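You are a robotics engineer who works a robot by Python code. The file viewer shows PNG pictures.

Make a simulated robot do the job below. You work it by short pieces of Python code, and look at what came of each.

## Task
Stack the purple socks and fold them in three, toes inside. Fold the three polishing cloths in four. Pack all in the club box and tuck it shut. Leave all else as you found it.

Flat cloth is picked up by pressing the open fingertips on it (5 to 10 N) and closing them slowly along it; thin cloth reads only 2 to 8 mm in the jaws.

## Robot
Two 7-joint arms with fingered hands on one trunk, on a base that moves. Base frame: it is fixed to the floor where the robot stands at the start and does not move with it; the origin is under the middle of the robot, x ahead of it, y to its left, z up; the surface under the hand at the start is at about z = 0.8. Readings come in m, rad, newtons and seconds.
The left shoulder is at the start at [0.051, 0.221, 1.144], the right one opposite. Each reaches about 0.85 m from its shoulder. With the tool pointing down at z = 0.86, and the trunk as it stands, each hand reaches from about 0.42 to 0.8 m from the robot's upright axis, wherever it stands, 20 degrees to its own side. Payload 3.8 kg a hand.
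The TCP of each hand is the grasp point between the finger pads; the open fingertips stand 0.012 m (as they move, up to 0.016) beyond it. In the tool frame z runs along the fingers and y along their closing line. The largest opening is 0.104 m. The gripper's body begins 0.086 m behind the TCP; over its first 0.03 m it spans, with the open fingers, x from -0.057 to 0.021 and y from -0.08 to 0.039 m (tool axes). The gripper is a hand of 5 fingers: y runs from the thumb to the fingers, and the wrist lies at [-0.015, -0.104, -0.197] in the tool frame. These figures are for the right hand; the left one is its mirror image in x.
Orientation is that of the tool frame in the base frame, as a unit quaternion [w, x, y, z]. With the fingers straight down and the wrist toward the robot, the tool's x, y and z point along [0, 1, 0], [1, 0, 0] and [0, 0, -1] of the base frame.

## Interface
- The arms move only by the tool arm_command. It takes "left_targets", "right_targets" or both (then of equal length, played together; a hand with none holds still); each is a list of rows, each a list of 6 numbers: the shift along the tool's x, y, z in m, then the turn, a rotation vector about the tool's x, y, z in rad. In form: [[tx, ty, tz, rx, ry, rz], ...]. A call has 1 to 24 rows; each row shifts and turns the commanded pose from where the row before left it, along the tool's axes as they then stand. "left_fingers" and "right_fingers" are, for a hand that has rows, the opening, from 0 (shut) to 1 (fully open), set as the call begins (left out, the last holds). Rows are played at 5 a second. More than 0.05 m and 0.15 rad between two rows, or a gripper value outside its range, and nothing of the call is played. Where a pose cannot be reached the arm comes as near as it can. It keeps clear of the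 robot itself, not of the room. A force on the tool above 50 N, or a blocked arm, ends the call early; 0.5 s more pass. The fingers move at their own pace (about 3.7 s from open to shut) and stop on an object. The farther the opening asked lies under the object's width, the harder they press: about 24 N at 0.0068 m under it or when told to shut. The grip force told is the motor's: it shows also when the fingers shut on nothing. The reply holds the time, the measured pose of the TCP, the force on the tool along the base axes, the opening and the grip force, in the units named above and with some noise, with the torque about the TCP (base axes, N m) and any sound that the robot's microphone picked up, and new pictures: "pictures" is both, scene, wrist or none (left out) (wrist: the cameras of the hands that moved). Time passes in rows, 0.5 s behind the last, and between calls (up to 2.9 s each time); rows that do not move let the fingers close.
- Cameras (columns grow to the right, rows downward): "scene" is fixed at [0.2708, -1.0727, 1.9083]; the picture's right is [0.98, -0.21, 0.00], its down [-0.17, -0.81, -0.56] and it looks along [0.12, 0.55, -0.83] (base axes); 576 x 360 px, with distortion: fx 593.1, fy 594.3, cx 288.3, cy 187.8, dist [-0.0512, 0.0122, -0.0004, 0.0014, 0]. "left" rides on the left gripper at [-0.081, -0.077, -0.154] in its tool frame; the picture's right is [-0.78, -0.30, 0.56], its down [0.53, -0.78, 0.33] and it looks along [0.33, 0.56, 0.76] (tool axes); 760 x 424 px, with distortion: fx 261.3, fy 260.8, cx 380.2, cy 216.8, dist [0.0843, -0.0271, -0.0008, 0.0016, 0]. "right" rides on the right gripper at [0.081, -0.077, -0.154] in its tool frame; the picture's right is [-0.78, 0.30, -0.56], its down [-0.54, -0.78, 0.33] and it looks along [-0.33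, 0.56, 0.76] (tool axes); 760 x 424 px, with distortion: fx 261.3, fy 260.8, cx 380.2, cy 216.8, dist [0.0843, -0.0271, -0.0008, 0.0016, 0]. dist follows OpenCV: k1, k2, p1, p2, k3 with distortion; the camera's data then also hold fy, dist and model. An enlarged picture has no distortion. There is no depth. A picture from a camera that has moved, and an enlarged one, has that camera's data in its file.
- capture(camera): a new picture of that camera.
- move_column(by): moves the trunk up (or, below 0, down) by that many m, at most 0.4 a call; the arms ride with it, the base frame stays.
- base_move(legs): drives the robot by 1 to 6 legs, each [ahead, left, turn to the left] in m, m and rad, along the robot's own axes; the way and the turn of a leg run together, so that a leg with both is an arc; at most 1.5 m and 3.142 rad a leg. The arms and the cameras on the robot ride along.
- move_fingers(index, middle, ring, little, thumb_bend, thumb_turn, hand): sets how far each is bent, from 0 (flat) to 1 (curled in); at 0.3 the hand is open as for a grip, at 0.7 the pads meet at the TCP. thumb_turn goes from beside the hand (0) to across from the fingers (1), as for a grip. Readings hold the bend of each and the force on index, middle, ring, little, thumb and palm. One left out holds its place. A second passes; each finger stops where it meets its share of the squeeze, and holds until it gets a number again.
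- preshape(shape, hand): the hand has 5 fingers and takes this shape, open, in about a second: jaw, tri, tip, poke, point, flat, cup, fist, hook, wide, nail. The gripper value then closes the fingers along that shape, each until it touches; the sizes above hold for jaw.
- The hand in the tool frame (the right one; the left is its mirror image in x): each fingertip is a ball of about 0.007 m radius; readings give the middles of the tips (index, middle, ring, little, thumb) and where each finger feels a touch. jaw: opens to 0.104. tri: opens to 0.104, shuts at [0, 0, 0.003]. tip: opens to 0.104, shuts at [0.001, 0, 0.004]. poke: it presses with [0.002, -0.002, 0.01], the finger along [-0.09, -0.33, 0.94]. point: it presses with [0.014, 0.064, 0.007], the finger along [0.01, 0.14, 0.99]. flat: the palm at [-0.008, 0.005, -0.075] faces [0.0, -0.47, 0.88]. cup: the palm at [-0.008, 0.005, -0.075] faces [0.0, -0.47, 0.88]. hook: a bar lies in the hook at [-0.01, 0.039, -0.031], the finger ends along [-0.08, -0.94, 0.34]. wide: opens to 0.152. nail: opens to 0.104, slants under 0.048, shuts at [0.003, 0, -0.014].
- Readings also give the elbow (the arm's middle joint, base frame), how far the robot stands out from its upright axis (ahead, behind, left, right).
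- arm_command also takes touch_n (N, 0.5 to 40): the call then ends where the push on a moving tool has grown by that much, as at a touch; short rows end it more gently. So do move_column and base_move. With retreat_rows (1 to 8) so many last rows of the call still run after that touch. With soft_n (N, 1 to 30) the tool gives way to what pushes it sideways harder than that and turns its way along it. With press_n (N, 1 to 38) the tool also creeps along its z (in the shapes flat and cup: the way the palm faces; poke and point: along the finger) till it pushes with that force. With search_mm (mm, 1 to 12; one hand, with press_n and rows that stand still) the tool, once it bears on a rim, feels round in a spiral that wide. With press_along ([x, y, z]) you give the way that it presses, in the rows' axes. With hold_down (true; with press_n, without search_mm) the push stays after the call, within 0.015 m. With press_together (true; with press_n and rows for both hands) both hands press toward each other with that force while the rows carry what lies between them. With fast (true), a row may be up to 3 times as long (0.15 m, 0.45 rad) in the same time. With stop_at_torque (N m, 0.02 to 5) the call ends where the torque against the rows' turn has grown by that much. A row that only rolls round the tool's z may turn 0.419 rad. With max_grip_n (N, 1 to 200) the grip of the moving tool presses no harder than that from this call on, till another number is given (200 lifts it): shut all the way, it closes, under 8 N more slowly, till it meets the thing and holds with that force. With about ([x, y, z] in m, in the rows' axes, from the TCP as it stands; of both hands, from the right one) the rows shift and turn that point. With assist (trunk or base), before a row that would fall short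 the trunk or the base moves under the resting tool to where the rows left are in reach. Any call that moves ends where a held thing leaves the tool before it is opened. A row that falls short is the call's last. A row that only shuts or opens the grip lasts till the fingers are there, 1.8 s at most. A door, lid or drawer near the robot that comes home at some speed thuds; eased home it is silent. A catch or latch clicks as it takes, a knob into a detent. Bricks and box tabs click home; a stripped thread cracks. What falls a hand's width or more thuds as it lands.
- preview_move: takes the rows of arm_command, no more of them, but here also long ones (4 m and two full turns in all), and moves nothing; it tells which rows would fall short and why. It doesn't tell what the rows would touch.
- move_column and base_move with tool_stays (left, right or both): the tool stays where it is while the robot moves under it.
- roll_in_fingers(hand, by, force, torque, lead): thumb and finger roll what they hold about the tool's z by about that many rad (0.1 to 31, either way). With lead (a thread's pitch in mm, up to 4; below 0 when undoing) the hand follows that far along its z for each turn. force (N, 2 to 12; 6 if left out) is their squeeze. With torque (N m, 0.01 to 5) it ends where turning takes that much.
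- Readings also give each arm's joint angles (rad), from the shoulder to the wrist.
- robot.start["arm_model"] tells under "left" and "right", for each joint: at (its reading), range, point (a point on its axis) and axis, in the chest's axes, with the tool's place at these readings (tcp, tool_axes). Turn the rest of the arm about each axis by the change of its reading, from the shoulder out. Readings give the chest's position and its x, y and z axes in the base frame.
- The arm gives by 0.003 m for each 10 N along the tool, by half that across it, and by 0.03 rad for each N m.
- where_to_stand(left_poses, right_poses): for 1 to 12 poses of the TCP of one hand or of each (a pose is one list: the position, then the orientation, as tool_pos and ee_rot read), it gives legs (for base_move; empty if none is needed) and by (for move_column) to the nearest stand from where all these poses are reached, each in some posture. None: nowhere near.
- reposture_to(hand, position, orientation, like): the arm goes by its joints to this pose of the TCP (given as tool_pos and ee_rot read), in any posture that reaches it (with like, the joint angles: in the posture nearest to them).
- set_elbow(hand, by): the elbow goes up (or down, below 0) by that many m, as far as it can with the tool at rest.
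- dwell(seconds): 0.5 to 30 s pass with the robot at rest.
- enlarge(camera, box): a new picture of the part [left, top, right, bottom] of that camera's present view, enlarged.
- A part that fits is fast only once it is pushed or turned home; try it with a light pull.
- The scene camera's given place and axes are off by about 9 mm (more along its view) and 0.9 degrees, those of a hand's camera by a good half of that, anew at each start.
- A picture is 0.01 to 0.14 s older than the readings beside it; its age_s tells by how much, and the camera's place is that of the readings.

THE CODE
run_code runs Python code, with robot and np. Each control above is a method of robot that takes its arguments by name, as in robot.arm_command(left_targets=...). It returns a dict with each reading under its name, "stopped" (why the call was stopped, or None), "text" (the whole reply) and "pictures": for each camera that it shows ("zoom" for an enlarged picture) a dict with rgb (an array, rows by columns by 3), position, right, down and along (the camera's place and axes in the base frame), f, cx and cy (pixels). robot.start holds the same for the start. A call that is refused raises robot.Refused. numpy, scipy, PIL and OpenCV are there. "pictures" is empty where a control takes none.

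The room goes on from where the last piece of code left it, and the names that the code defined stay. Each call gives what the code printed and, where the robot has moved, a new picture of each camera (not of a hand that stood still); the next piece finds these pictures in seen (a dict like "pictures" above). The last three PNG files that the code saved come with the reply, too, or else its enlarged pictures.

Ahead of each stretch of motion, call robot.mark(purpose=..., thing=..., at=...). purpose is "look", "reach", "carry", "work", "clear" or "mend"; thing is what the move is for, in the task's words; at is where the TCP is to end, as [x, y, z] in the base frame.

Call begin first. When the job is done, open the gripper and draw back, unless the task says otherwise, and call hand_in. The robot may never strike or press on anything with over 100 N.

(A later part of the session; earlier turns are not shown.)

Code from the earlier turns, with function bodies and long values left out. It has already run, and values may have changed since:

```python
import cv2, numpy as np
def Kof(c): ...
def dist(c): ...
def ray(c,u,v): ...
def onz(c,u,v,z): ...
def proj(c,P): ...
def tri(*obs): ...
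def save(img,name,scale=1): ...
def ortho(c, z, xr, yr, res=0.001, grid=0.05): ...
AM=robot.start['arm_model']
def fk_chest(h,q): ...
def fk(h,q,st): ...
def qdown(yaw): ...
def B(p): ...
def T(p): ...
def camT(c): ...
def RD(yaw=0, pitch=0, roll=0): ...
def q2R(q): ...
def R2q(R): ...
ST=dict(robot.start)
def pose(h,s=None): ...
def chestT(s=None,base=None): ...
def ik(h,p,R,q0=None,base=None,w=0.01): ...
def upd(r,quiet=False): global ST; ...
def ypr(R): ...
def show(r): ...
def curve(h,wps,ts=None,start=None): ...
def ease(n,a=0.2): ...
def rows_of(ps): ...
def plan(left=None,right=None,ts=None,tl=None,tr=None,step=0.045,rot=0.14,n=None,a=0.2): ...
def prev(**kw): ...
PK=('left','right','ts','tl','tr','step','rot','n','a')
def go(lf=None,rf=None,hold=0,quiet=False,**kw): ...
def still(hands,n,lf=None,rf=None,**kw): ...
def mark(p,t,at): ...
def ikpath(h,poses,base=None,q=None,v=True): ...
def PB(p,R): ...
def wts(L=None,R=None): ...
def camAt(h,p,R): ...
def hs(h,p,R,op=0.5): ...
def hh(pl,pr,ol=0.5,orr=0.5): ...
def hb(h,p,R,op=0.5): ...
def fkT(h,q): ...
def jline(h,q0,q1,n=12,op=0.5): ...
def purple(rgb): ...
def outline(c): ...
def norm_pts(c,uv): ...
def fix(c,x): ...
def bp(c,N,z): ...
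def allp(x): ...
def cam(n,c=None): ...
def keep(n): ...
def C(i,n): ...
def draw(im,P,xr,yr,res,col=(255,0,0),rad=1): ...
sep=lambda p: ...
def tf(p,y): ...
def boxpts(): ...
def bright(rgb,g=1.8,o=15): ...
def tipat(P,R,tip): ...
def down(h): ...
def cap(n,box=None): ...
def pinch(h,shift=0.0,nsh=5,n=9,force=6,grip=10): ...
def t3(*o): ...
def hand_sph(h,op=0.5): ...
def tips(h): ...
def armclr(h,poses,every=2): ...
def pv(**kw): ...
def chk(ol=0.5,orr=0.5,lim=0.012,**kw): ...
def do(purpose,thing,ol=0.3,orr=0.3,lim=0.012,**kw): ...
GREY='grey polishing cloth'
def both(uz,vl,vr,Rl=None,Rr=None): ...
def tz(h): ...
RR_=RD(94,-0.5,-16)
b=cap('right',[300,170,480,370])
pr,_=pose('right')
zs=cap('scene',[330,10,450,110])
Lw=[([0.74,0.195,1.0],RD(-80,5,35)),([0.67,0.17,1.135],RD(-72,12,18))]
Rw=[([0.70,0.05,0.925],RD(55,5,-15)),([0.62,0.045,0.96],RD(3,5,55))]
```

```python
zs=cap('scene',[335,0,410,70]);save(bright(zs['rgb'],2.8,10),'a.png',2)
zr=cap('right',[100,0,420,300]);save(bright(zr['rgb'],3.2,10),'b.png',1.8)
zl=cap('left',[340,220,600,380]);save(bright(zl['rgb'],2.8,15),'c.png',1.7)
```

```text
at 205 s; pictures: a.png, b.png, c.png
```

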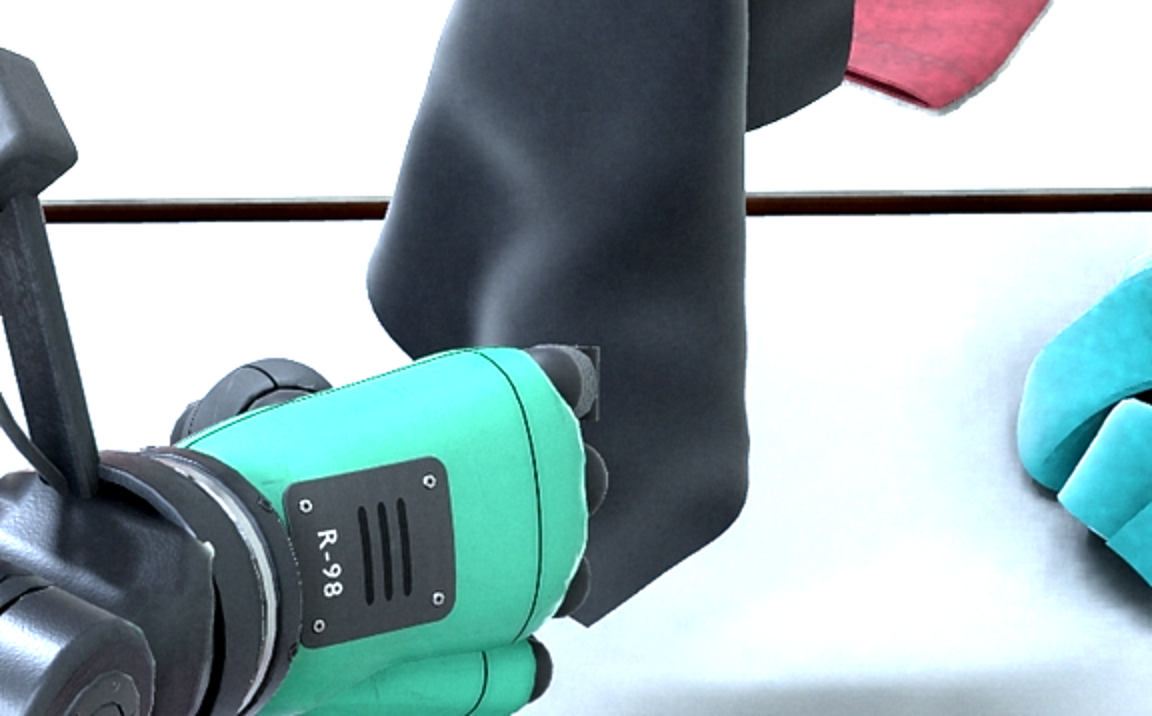

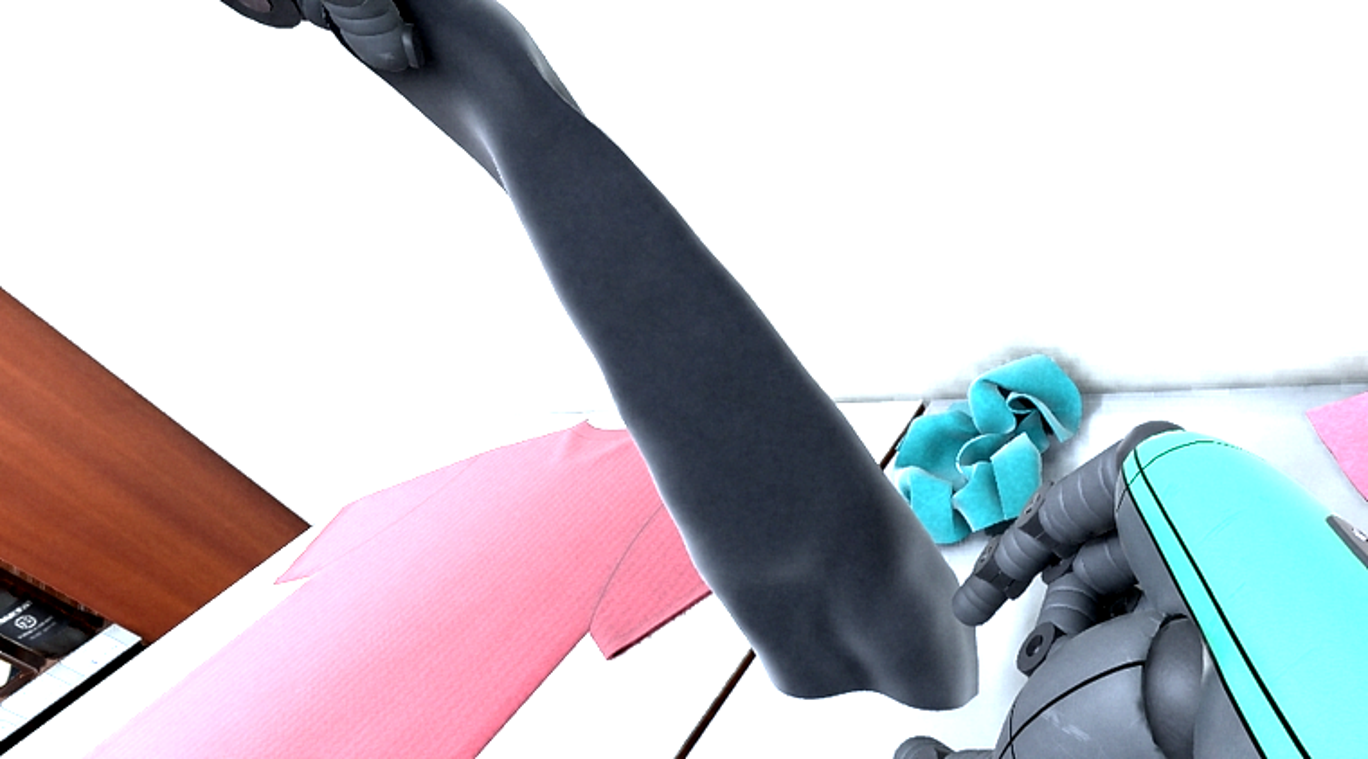

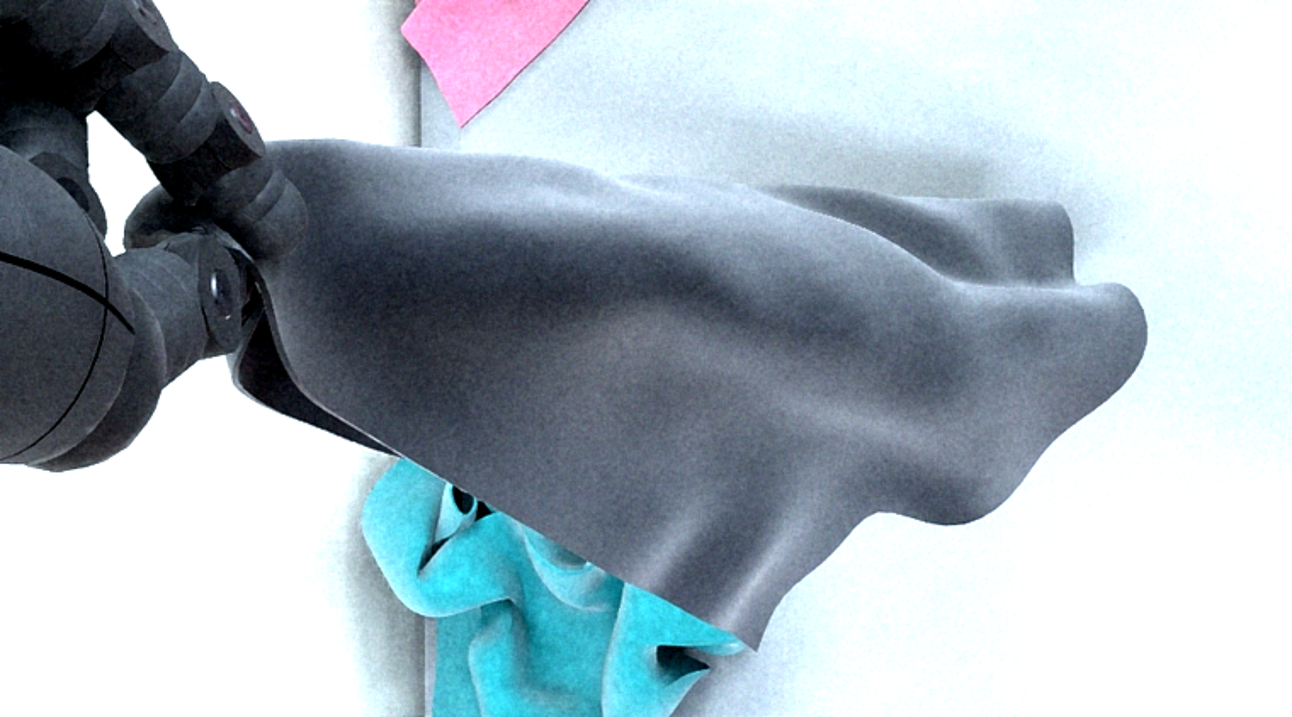

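```python
print(pose('left'),pose('right'))
c=cap('scene'); save(c['rgb'],'s.png') if False else None
```

```text
(array([0.6703, 0.1691, 1.1345]), array([[ 0.8842,  0.3008,  0.3574],
       [ 0.3531, -0.9313, -0.0898],
       [ 0.3058,  0.2056, -0.9296]])) (array([0.6206, 0.0448, 0.9599]), array([[-0.1072,  0.9942,  0.008 ],
       [ 0.568 ,  0.0546,  0.8212],
       [ 0.816 ,  0.0926, -0.5705]]))
at 205 s; pictures: none, as the robot has not moved
```

```python
print(PK)
save(cap('scene')['rgb'],'a.png',2)
save(cap('left')['rgb'],'b.png',1.5)
save(cap('right')['rgb'],'c.png',1.5)
```

```text
('left', 'right', 'ts', 'tl', 'tr', 'step', 'rot', 'n', 'a')
at 205 s; pictures: a.png, b.png, c.png
```

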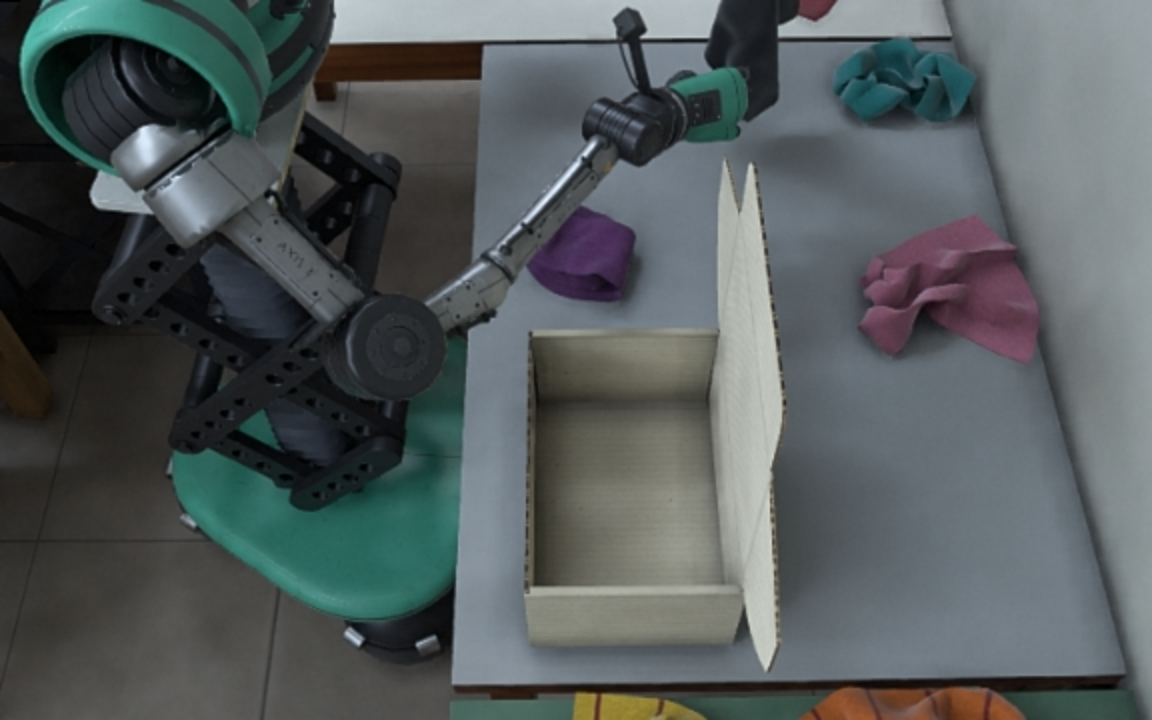

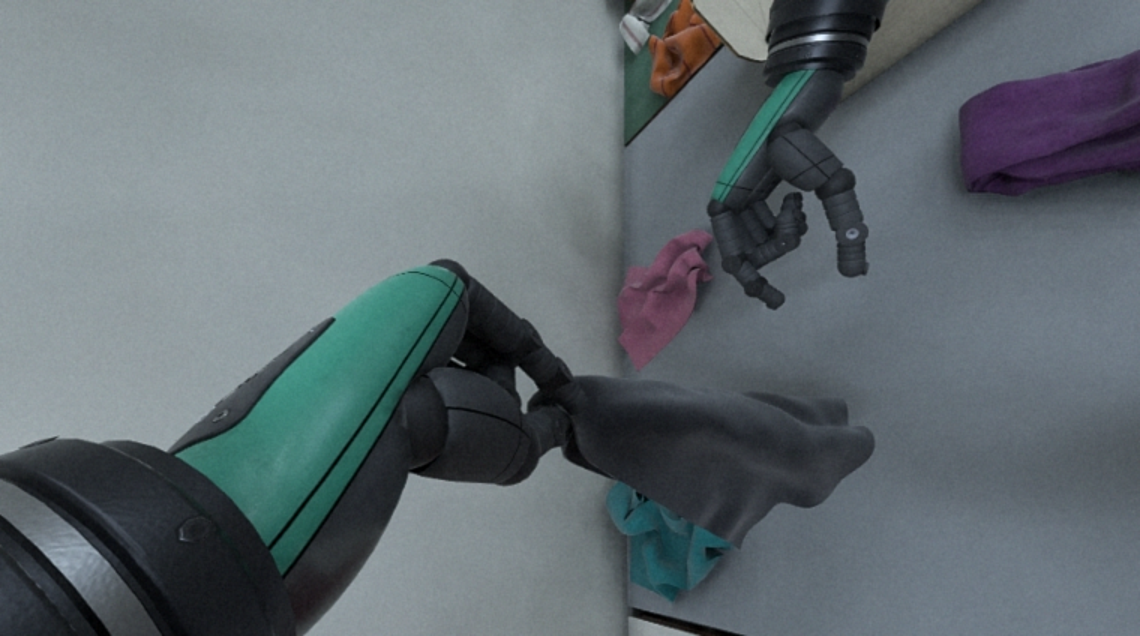

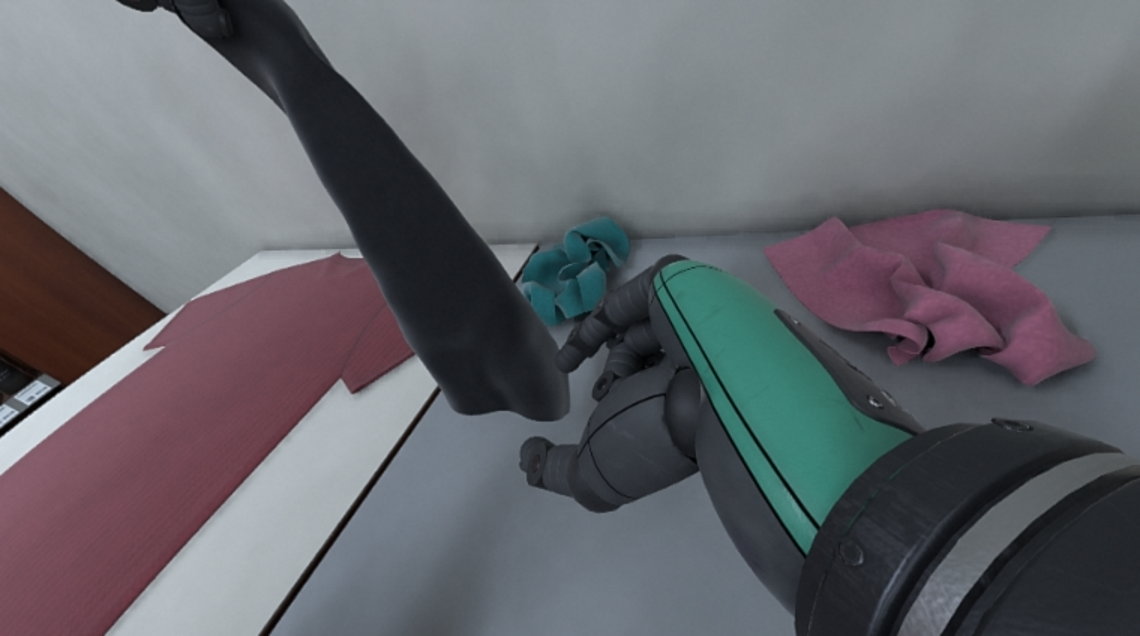

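```python
zl=cap('left',[350,230,610,410]);zs=cap('scene',[320,0,440,75]);zr=cap('right',[150,0,450,300])
save(bright(zl['rgb']),'a.png');save(bright(zs['rgb']),'b.png');save(bright(zr['rgb']),'c.png')
print(zl['rgb'].shape,zs['rgb'].shape,zr['rgb'].shape)
print(tips('left'),ST['left_joint angles'],ST['right_joint angles'])
print(zl['position'],zs['position'],zr['position'])
```

```text
(422, 760, 3) (358, 576, 3) (422, 760, 3)
[[0.6692 0.1674 1.1319]
 [0.6776 0.1756 1.136 ]] [0.845, 0.695, -0.124, 1.712, 1.323, -1.548, -0.801] [0.785, 0.438, -1.035, 1.688, 0.744, -0.553, 1.187]
[0.5193 0.2265 1.2344] [ 0.4754 -0.9934  1.9044] [ 0.536  -0.0419  1.1116]
at 205 s; pictures: a.png, b.png, c.png
```

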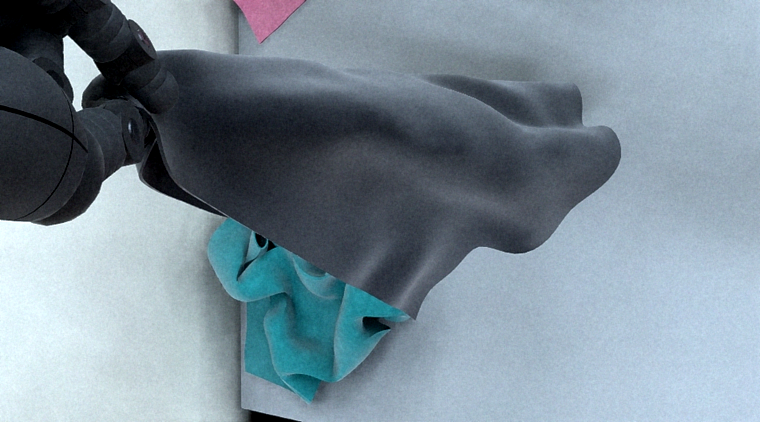

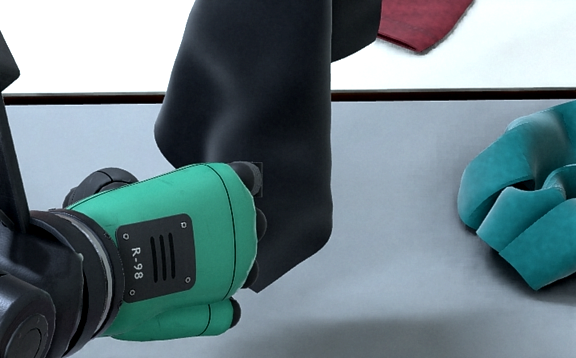

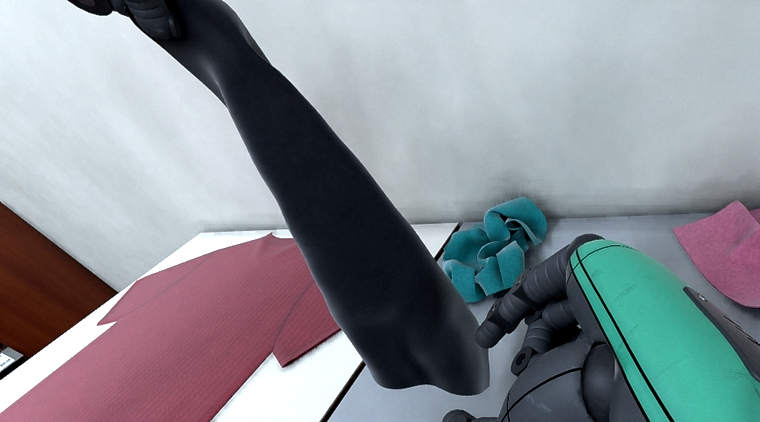

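```python
Pp=pose('left')[0]
o,d=ray(zl,415,320)
for t in np.arange(0.3,0.46,0.015):
    p=o+d*t;print(round(t,3),p.round(3),round(np.linalg.norm(p-Pp),3),proj(zs,p).round(),proj(zr,p).round())
o,d=ray(zs,378,42)
print()
for t in np.arange(1.46,1.64,0.02):
    p=o+d*t;print(round(t,3),p.round(3),round(np.linalg.norm(p-Pp),3),proj(zl,p).round(),proj(zr,p).round())
print(np.array(AM['left']['range']))
print(ypr(pose('left')[1]))
```

```text
0.3 [0.691 0.227 0.988] 0.159 [[272. -96.]] [[307. 248.]]
0.315 [0.699 0.226 0.976] 0.171 [[286. -76.]] [[323. 254.]]
0.33 [0.708 0.226 0.963] 0.184 [[299. -56.]] [[338. 259.]]
0.345 [0.716 0.226 0.951] 0.198 [[313. -37.]] [[351. 263.]]
0.36 [0.725 0.226 0.939] 0.211 [[326. -18.]] [[364. 267.]]
0.375 [0.733 0.226 0.926] 0.225 [[339.   1.]] [[375. 271.]]
0.39 [0.742 0.226 0.914] 0.239 [[352.  20.]] [[386. 275.]]
0.405 [0.75  0.226 0.902] 0.253 [[364.  38.]] [[396. 278.]]
0.42 [0.759 0.226 0.89 ] 0.267 [[377.  57.]] [[406. 281.]]
0.435 [0.768 0.226 0.877] 0.281 [[389.  75.]] [[414. 284.]]
0.45 [0.776 0.226 0.865] 0.295 [[401.  92.]] [[423. 287.]]

1.46 [0.733 0.116 0.991] 0.166 [[310.  72.]] [[446. 209.]]
1.48 [0.736 0.131 0.978] 0.174 [[323. 107.]] [[438. 222.]]
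1.5 [0.74  0.146 0.965] 0.184 [[337. 142.]] [[430. 233.]]
1.52 [0.743 0.161 0.953] 0.196 [[350. 176.]] [[423. 243.]]
1.54 [0.747 0.177 0.94 ] 0.209 [[363. 210.]] [[417. 251.]]
1.56 [0.75  0.192 0.928] 0.223 [[376. 244.]] [[412. 259.]]
1.58 [0.754 0.207 0.915] 0.237 [[389. 277.]] [[407. 267.]]
1.6 [0.757 0.222 0.903] 0.253 [[402. 310.]] [[402. 273.]]
1.62 [0.761 0.237 0.89 ] 0.269 [[414. 343.]] [[398. 279.]]
[[-1.1519  2.9671]
 [-0.4014  2.5656]
 [-2.5656  2.5656]
 [ 0.0349  2.5133]
 [-2.8623  2.8623]
 [-2.0071  2.0071]
 [-3.002   3.002 ]]
[-72.1  11.9  18.2]
at 205 s; pictures: none, as the robot has not moved
```

```python
L=[([0.67,0.15,1.135],RD(-20,0,12)),([0.67,0.13,1.135],RD(40,-12,6)),([0.67,0.11,1.135],RD(100,-20,0))]
ikpath('left',L)
Rr=[([0.56,0.02,0.955],RD(-25,3,55)),([0.50,0.02,0.945],RD(-60,0,55))]
ikpath('right',Rr+[([0.58,0.07,0.91],RD(-60,0,55))])
print(chk(0.05,0.35,left=L,right=Rr));pv(left=L,right=Rr)
```

```text
left [0.67  0.15  1.135] [-20.  -0.  12.] err 0.0000 0.000 [ 1.02  0.54 -0.38  1.82  0.62 -1.84  0.13] elb [0.38 0.31 1.1 ] wr [0.56 0.16 1.33]
left [0.67  0.13  1.135] [ 40. -12.   6.] err 0.0000 0.000 [ 1.66  0.63 -1.22  1.45  1.06 -1.99  1.38] elb [0.41 0.31 1.24] wr [0.63 0.09 1.35]
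left [0.67  0.11  1.135] [100. -20.   0.] err 0.0000 0.000 [ 1.91  0.54 -1.61  1.24  1.58 -1.99  2.49] elb [0.41 0.29 1.29] wr [0.66 0.08 1.36]
right [0.56  0.02  0.955] [-25.   3.  55.] err 0.0000 0.000 [ 0.29  0.3  -0.86  2.07 -0.19 -0.99  1.74] elb [ 0.19 -0.33  0.95] wr [ 0.39 -0.09  1.05]
right [0.5   0.02  0.945] [-60.  -0.  55.] err 0.0000 0.000 [ 0.12  0.02 -1.1   2.01 -0.95 -1.52  2.21] elb [ 0.14 -0.24  0.93] wr [0.3  0.03 1.05]
right [0.58 0.07 0.91] [-60.  -0.  55.] err 0.0000 0.000 [ 0.29 -0.17 -1.02  1.59 -0.89 -1.38  2.32] elb [ 0.19 -0.19  0.95] wr [0.38 0.08 1.01]
hand-hand 0.162 | box L 0.279 R 0.060 | min z L 1.120 R 0.918 | arm {'left': (0.346, array([ 1.91,  0.54, -1.61,  1.24,  1.58, -1.99,  2.49])), 'right': (0.069, array([ 0.04, -0.02, -1.05,  2.01, -1.01, -1.45,  2.16]))}
True
28 rows: every row is in reach
at 205 s; pictures: scene
```

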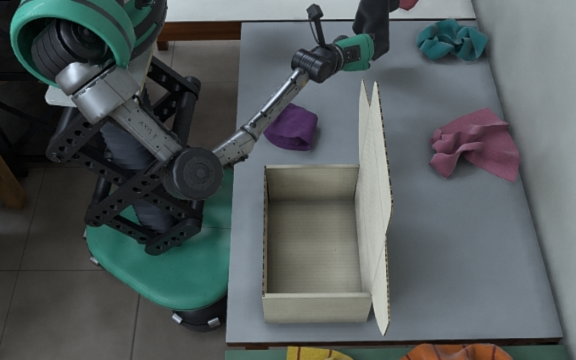

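```python
L=[([0.67,0.15,1.135],RD(-20,0,12)),([0.67,0.13,1.135],RD(40,-12,4)),([0.67,0.12,1.135],RD(95,-20,-4))]
Rr=[([0.56,0.02,0.955],RD(-25,3,55)),([0.50,0.02,0.945],RD(-55,0,55))]
r=do('reach','grey polishing cloth: its next corner',0.05,0.35,left=L,right=Rr,rot=0.149,a=0.12)
robot.dwell(seconds=0.5) if False else None
zl=cap('left');zs=cap('scene',[290,0,450,100]);zr=cap('right')
save(bright(zl['rgb']),'a.png',1.5);save(bright(zs['rgb']),'b.png',1.5);save(bright(zr['rgb']),'c.png',1.5)
```

```text
hand-hand 0.162 | box L 0.281 R 0.060 | min z L 1.120 R 0.918 | arm {'left': (0.353, array([ 1.86,  0.61, -1.51,  1.35,  1.46, -1.99,  2.46])), 'right': (0.069, array([ 0.04,  0.03, -1.03,  2.06, -0.93, -1.39,  2.11]))}
24 rows: every row is in reach
t 210.1 stopped: None
  left [0.6701 0.1195 1.1341] [ 95.5 -20.   -3.6] F [-0.1  0.4 -0.4] w 0.0 g 8.9 ff [0.0, 0.0, 0.0, 0.0, 0.0, 0.0]
  right [0.499  0.0196 0.9457] [-55.1   0.1  54.7] F [-0.1  0.7 -0.6] w 0.034 g 0.2 ff [0.1, 0.0, 0.0, 0.1, 0.0, 0.1]
  > left joints allow a turn about the tool's z of: [4.363, -1.047]
  > right joints allow a turn about the tool's z of: [0.175, -6.283]
at 210 s; pictures: scene, right, left, a.png, b.png, c.png
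```

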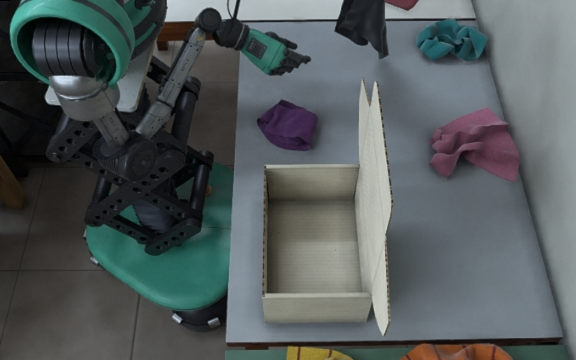

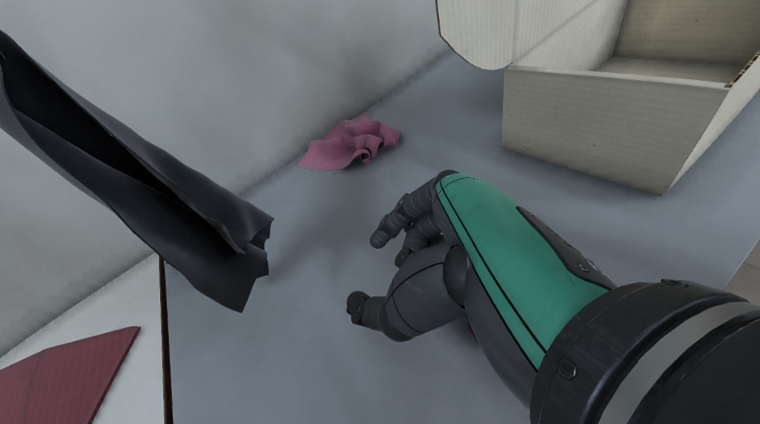

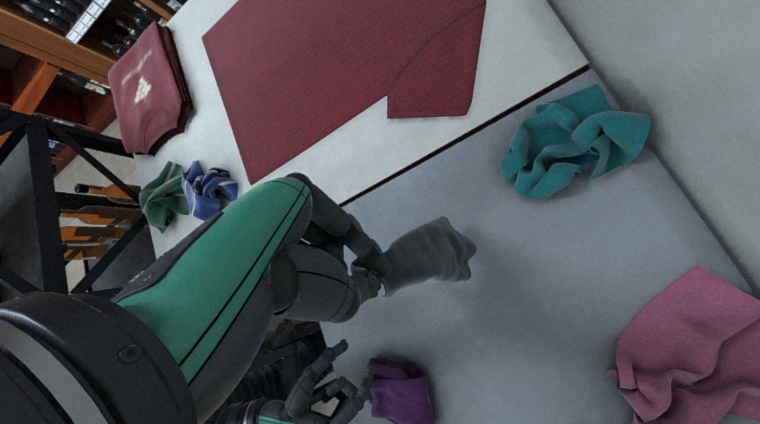

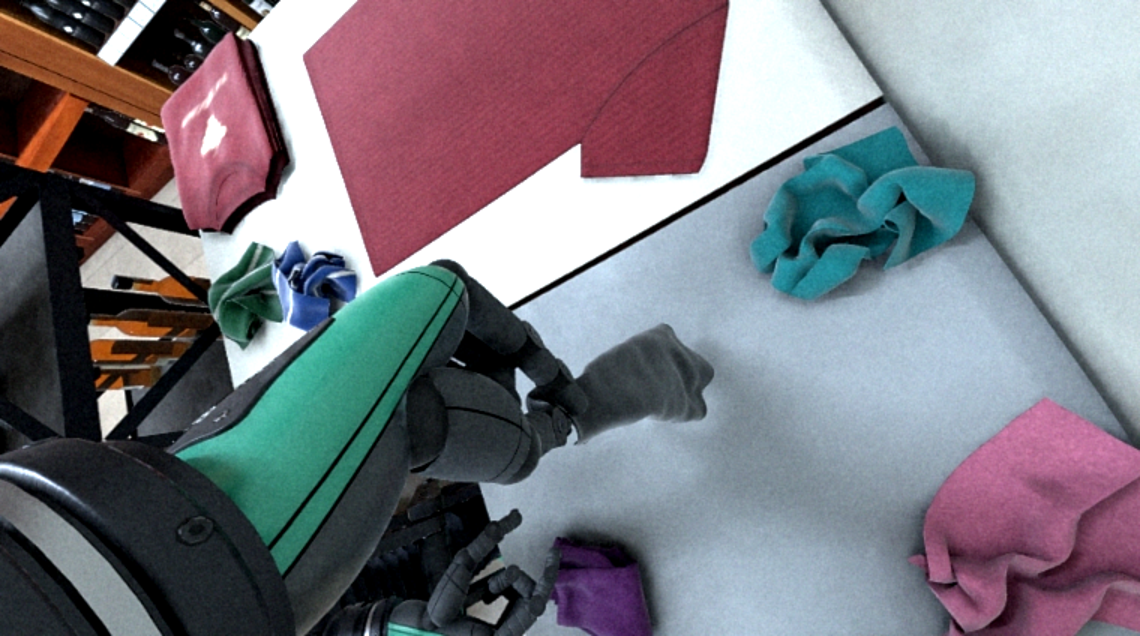

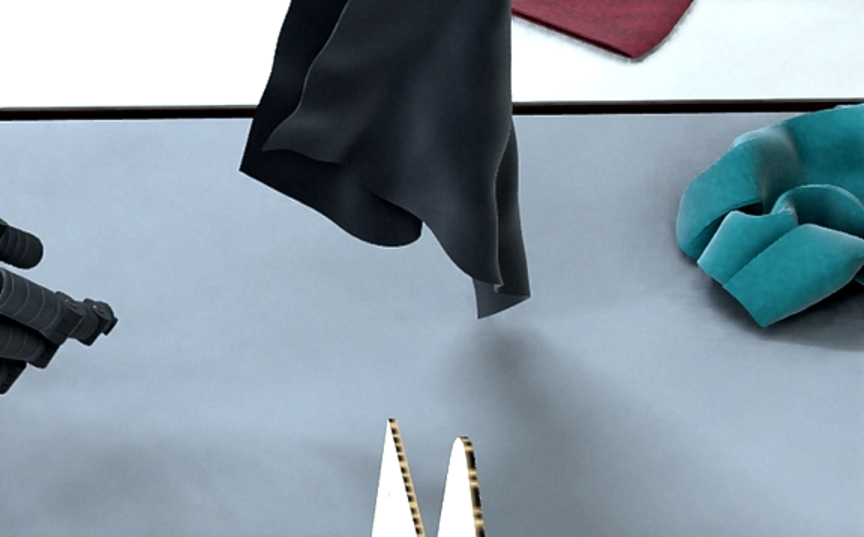

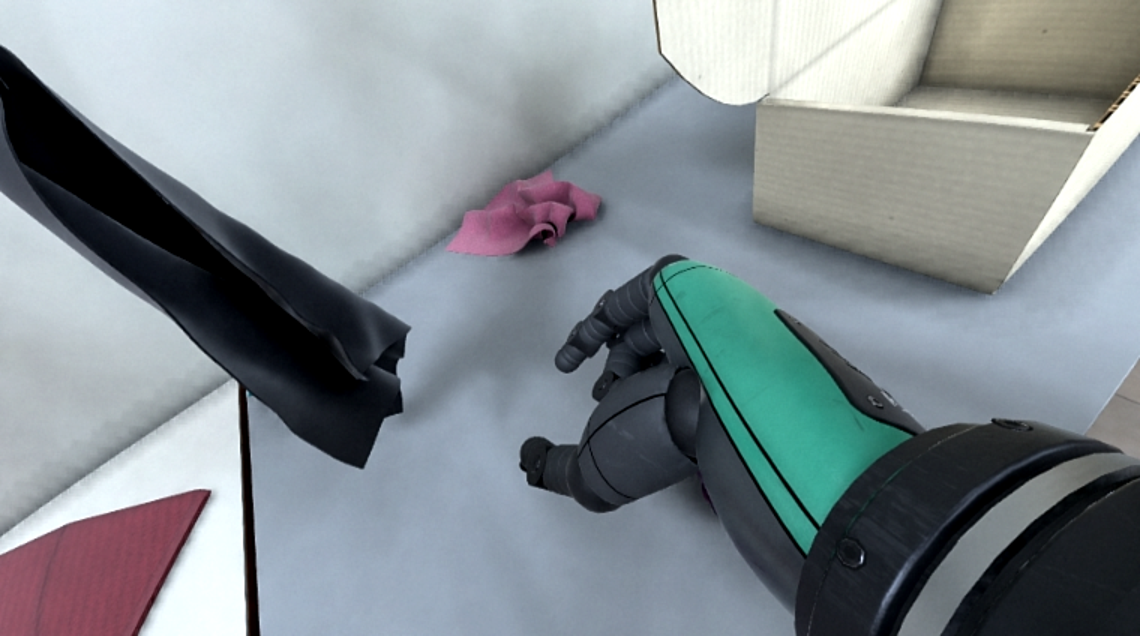

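```python
zr2=cap('right',[110,140,330,330]);zs2=cap('scene',[325,0,400,60])
save(bright(zr2['rgb'],2.6),'a.png',1.5);save(bright(zs2['rgb'],2.2),'b.png',1.5)
print('C1',t3((zs,1.5,262,150),(zr,1.5,366,379)))
print('C2',t3((zs,1.5,241,170),(zr,1.5,364,468)))
print('kink',t3((zs,1.5,297,104),(zr,1.5,326,335)))
print('D',t3((zs,1.5,478,318),(zr,1.5,403,357)))
print(zr2['rgb'].shape,zs2['rgb'].shape)
```

```text
C1 (array([0.5927, 0.0912, 0.9595]), [0.0025, 0.0025])
C2 (array([0.588 , 0.132 , 0.9109]), [0.0016, 0.0016])
kink (array([0.6058, 0.0891, 0.9877]), [0.0032, 0.0032])
D (array([0.7007, 0.0846, 0.8728]), [0.0093, 0.0093])
(422, 760, 3) (358, 576, 3)
at 211 s; pictures: a.png, b.png
```

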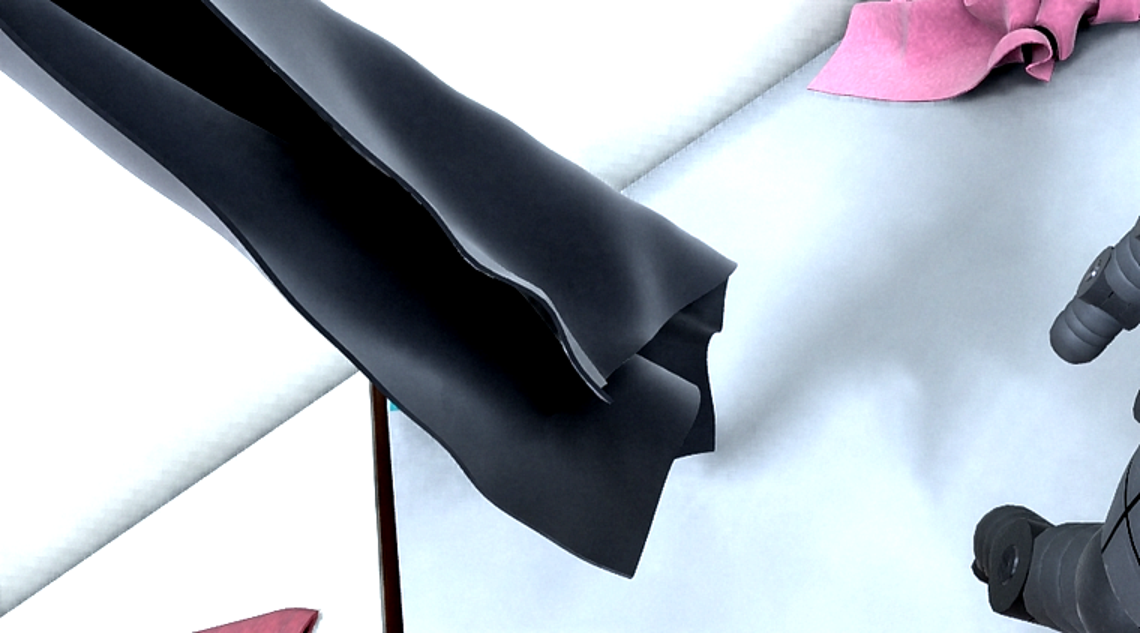

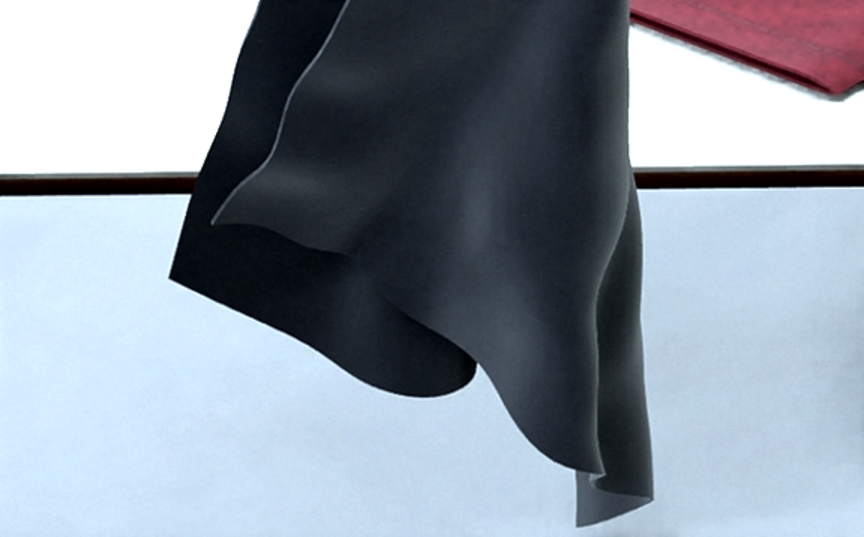

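```python
Rg=RD(-72,0,55)
Rr=[([0.535,0.078,0.968],RD(-66,0,55)),([0.575,0.091,0.975],Rg),([0.617,0.084,0.974],Rg)]
ikpath('right',Rr)
r=do('reach','grey polishing cloth: its next corner',0.05,0.35,right=Rr,step=0.02)
zs=cap('scene',[300,0,400,70]);zr=cap('right',[250,170,480,370])
save(bright(zs['rgb'],2.2),'b.png',1.5);save(bright(zr['rgb'],2.2),'c.png',1.5)
```

```text
right [0.535 0.078 0.968] [-66.  -0.  55.] err 0.0000 0.000 [ 0.23 -0.26 -1.09  1.71 -1.02 -1.6   2.25] elb [ 0.18 -0.16  0.95] wr [0.34 0.1  1.07]
right [0.575 0.091 0.975] [-72.  -0.  55.] err 0.0000 0.000 [ 0.39 -0.38 -1.05  1.47 -0.99 -1.66  2.35] elb [ 0.22 -0.13  0.98] wr [0.38 0.14 1.08]
right [0.617 0.084 0.974] [-72.  -0.  55.] err 0.0000 0.000 [ 0.5  -0.38 -0.99  1.37 -0.9  -1.61  2.38] elb [ 0.25 -0.14  0.99] wr [0.42 0.13 1.07]
hand-hand 0.077 | box L 0.293 R 0.185 | min z L 1.119 R 0.919 | arm {'right': (0.198, array([ 0.5 , -0.38, -0.99,  1.37, -0.9 , -1.61,  2.38]))}
11 rows: every row is in reach
t 214.6 stopped: None
  left [0.6701 0.1196 1.1343] [ 95.5 -20.   -3.6] F [0.1 0.5 0.1] w 0.0 g 9.0 ff [0.1, 0.0, 0.0, 0.1, 0.0, 0.1]
  right [0.6173 0.0842 0.9745] [-72.   -0.   55.1] F [-0.1  0.6 -0.4] w 0.034 g 0.1 ff [0.0, 0.1, 0.0, 0.0, 0.0, 0.0]
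  > right joints allow a turn about the tool's z of: [0.524, -6.283]
at 215 s; pictures: scene, right, b.png, c.png
```

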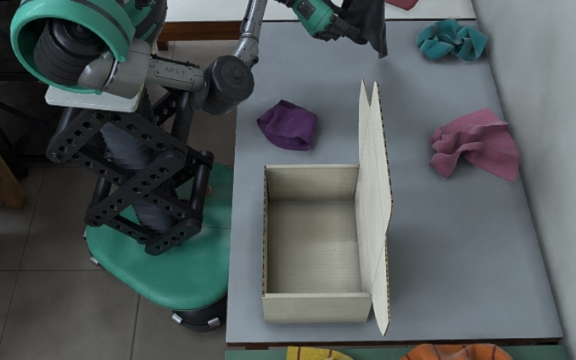

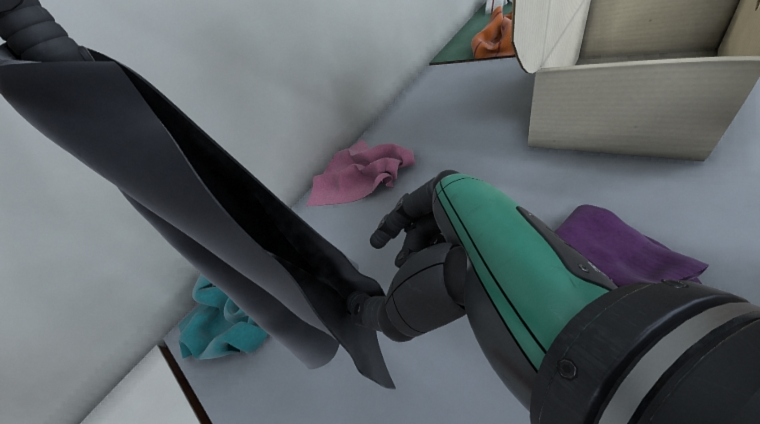

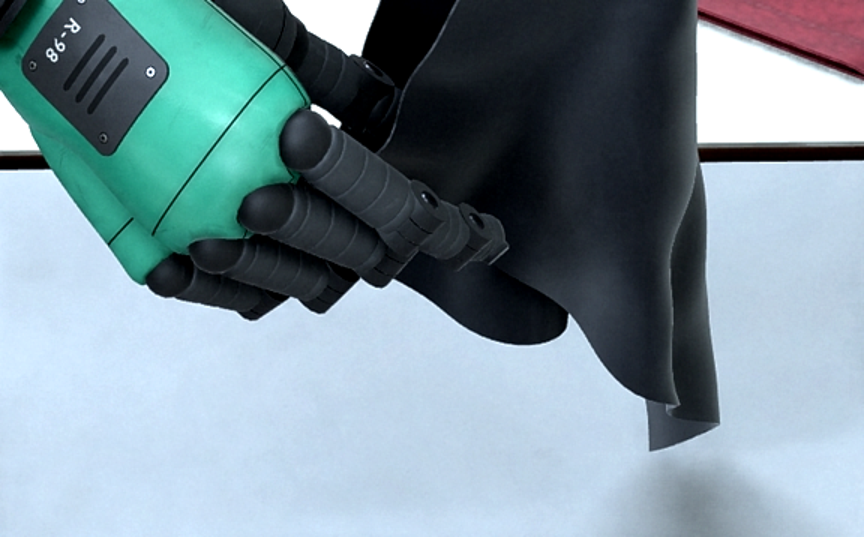

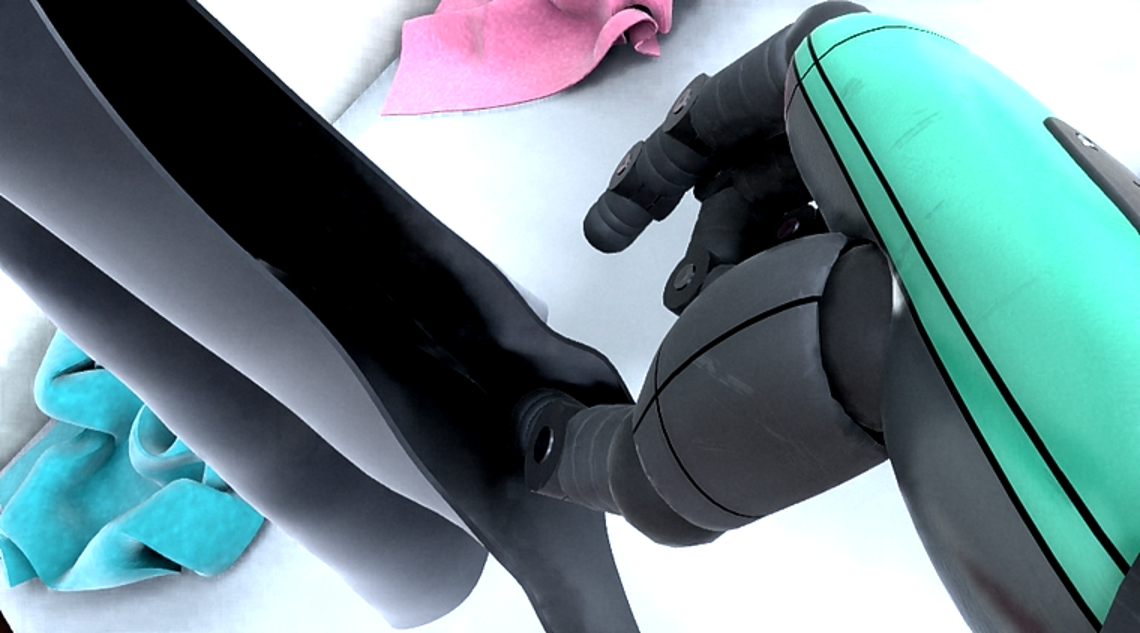

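```python
mark('reach','grey polishing cloth: its next corner',pose('right')[0])
r=still(['right'],7,rf=0,max_grip_n=18)
L=[([0.668,0.165,1.11],RD(55,-8,-8)),([0.655,0.185,1.075],RD(18,8,-12))]
Rr=[([0.63,0.03,1.015],RD(-30,12,35)),([0.655,0.017,1.075],RD(12,25,12))]
ikpath('left',L);ikpath('right',Rr)
print(chk(0.05,0.05,left=L,right=Rr));pv(left=L,right=Rr)
zs=cap('scene',[300,0,400,70]);zr=cap('right',[250,170,480,370])
save(bright(zs['rgb'],2.2),'b.png',1.2);save(bright(zr['rgb'],2.2),'c.png',1.2)
```

```text
t 217.3 stopped: None
  left [0.6702 0.1195 1.1342] [ 95.5 -20.   -3.6] F [-0.1  0.5  0. ] w 0.0 g 8.8 ff [0.0, 0.0, 0.0, 0.0, 0.0, 0.0]
  right [0.6176 0.0844 0.974 ] [-72.   -0.   55.1] F [-0.2  0.5 -0.5] w 0.0 g 17.9 ff [0.1, 0.0, 0.0, 0.0, 0.0, 0.0]
  > right joints allow a turn about the tool's z of: [0.524, -6.283]
left [0.668 0.165 1.11 ] [55. -8. -8.] err 0.0000 0.000 [ 1.9   0.87 -1.64  1.7   1.23 -1.71  1.88] elb [0.37 0.37 1.27] wr [0.59 0.13 1.32]
left [0.655 0.185 1.075] [ 18.   8. -12.] err 0.0000 0.000 [ 1.84  1.24 -1.71  2.08  0.93 -1.18  1.43] elb [0.29 0.44 1.24] wr [0.51 0.2  1.25]
right [0.63  0.03  1.015] [-30.  12.  35.] err 0.0000 0.000 [ 1.22  0.27 -1.41  1.83  0.18 -1.47  2.06] elb [ 0.37 -0.33  1.11] wr [ 0.45 -0.01  1.14]
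right [0.655 0.017 1.075] [12. 25. 12.] err 0.0000 0.000 [ 1.48  0.45 -1.46  1.83  0.49 -1.02  1.36] elb [ 0.38 -0.38  1.18] wr [ 0.5  -0.07  1.2 ]
hand-hand 0.058 | box L 0.293 R 0.110 | min z L 1.063 R 0.947 | arm {'left': (0.352, array([ 1.83,  1.24, -1.7 ,  2.08,  0.93, -1.18,  1.43])), 'right': (0.122, array([ 1.47,  0.45, -1.45,  1.83,  0.49, -1.02,  1.34]))}
True
14 rows: every row is in reach
at 217 s; pictures: scene, right, b.png, c.png
```

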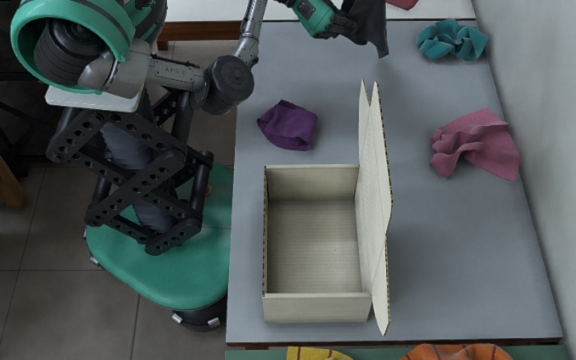

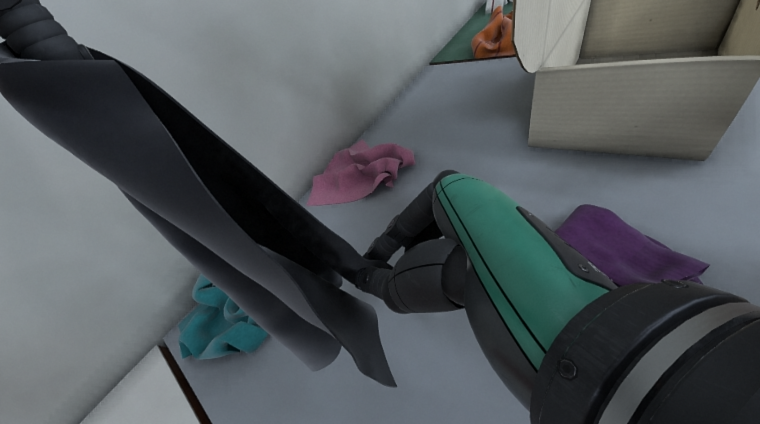

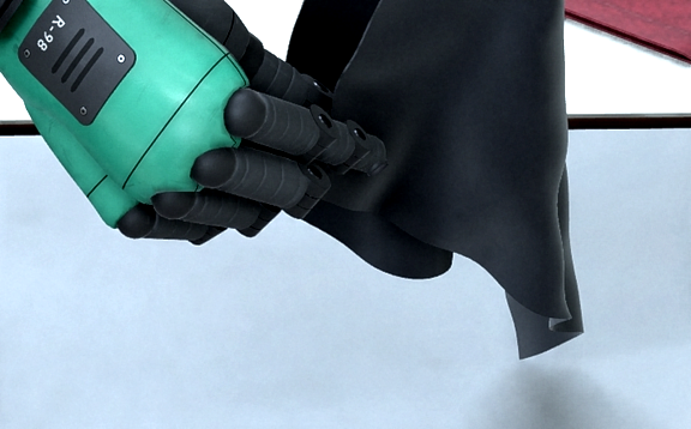

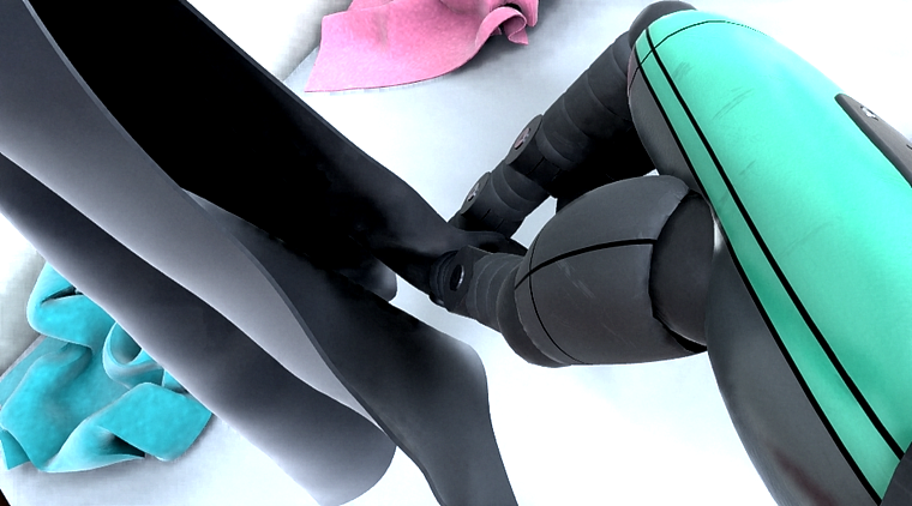

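```python
L=[([0.668,0.185,1.11],RD(55,-8,-8)),([0.655,0.222,1.075],RD(18,8,-12))]
Rr=[([0.63,0.052,1.015],RD(-30,12,35)),([0.655,0.055,1.075],RD(12,25,12))]
r=do('work','grey polishing cloth: spread it',0.05,0.05,left=L,right=Rr)
zl=cap('left');zs=cap('scene',[300,0,440,90]);zr=cap('right')
save(bright(zl['rgb']),'a.png',1.5);save(bright(zs['rgb']),'b.png',1.5);save(bright(zr['rgb']),'c.png',1.5)
```

```text
hand-hand 0.057 | box L 0.293 R 0.134 | min z L 1.063 R 0.947 | arm {'left': (0.352, array([ 1.83,  1.34, -1.7 ,  2.07,  0.96, -1.12,  1.33])), 'right': (0.124, array([ 1.47,  0.33, -1.45,  1.75,  0.46, -1.06,  1.37]))}
14 rows: every row is in reach
t 220.5 stopped: None
  left [0.6549 0.2218 1.0756] [ 17.8   8.3 -12.2] F [-0.1 -1.  -0.2] w 0.0 g 8.4 ff [0.0, 0.0, 0.1, 0.0, 0.1, 0.0]
  right [0.6555 0.0551 1.0744] [12.1 24.6 12.2] F [ 0.   1.8 -0.9] w 0.0 g 18.9 ff [0.1, 0.0, 0.1, 0.0, 0.1, 0.1]
  > left joints allow a turn about the tool's z of: [3.665, -2.094]
  > right joints allow a turn about the tool's z of: [2.269, -0.698]
at 221 s; pictures: scene, right, left, a.png, b.png, c.png
```

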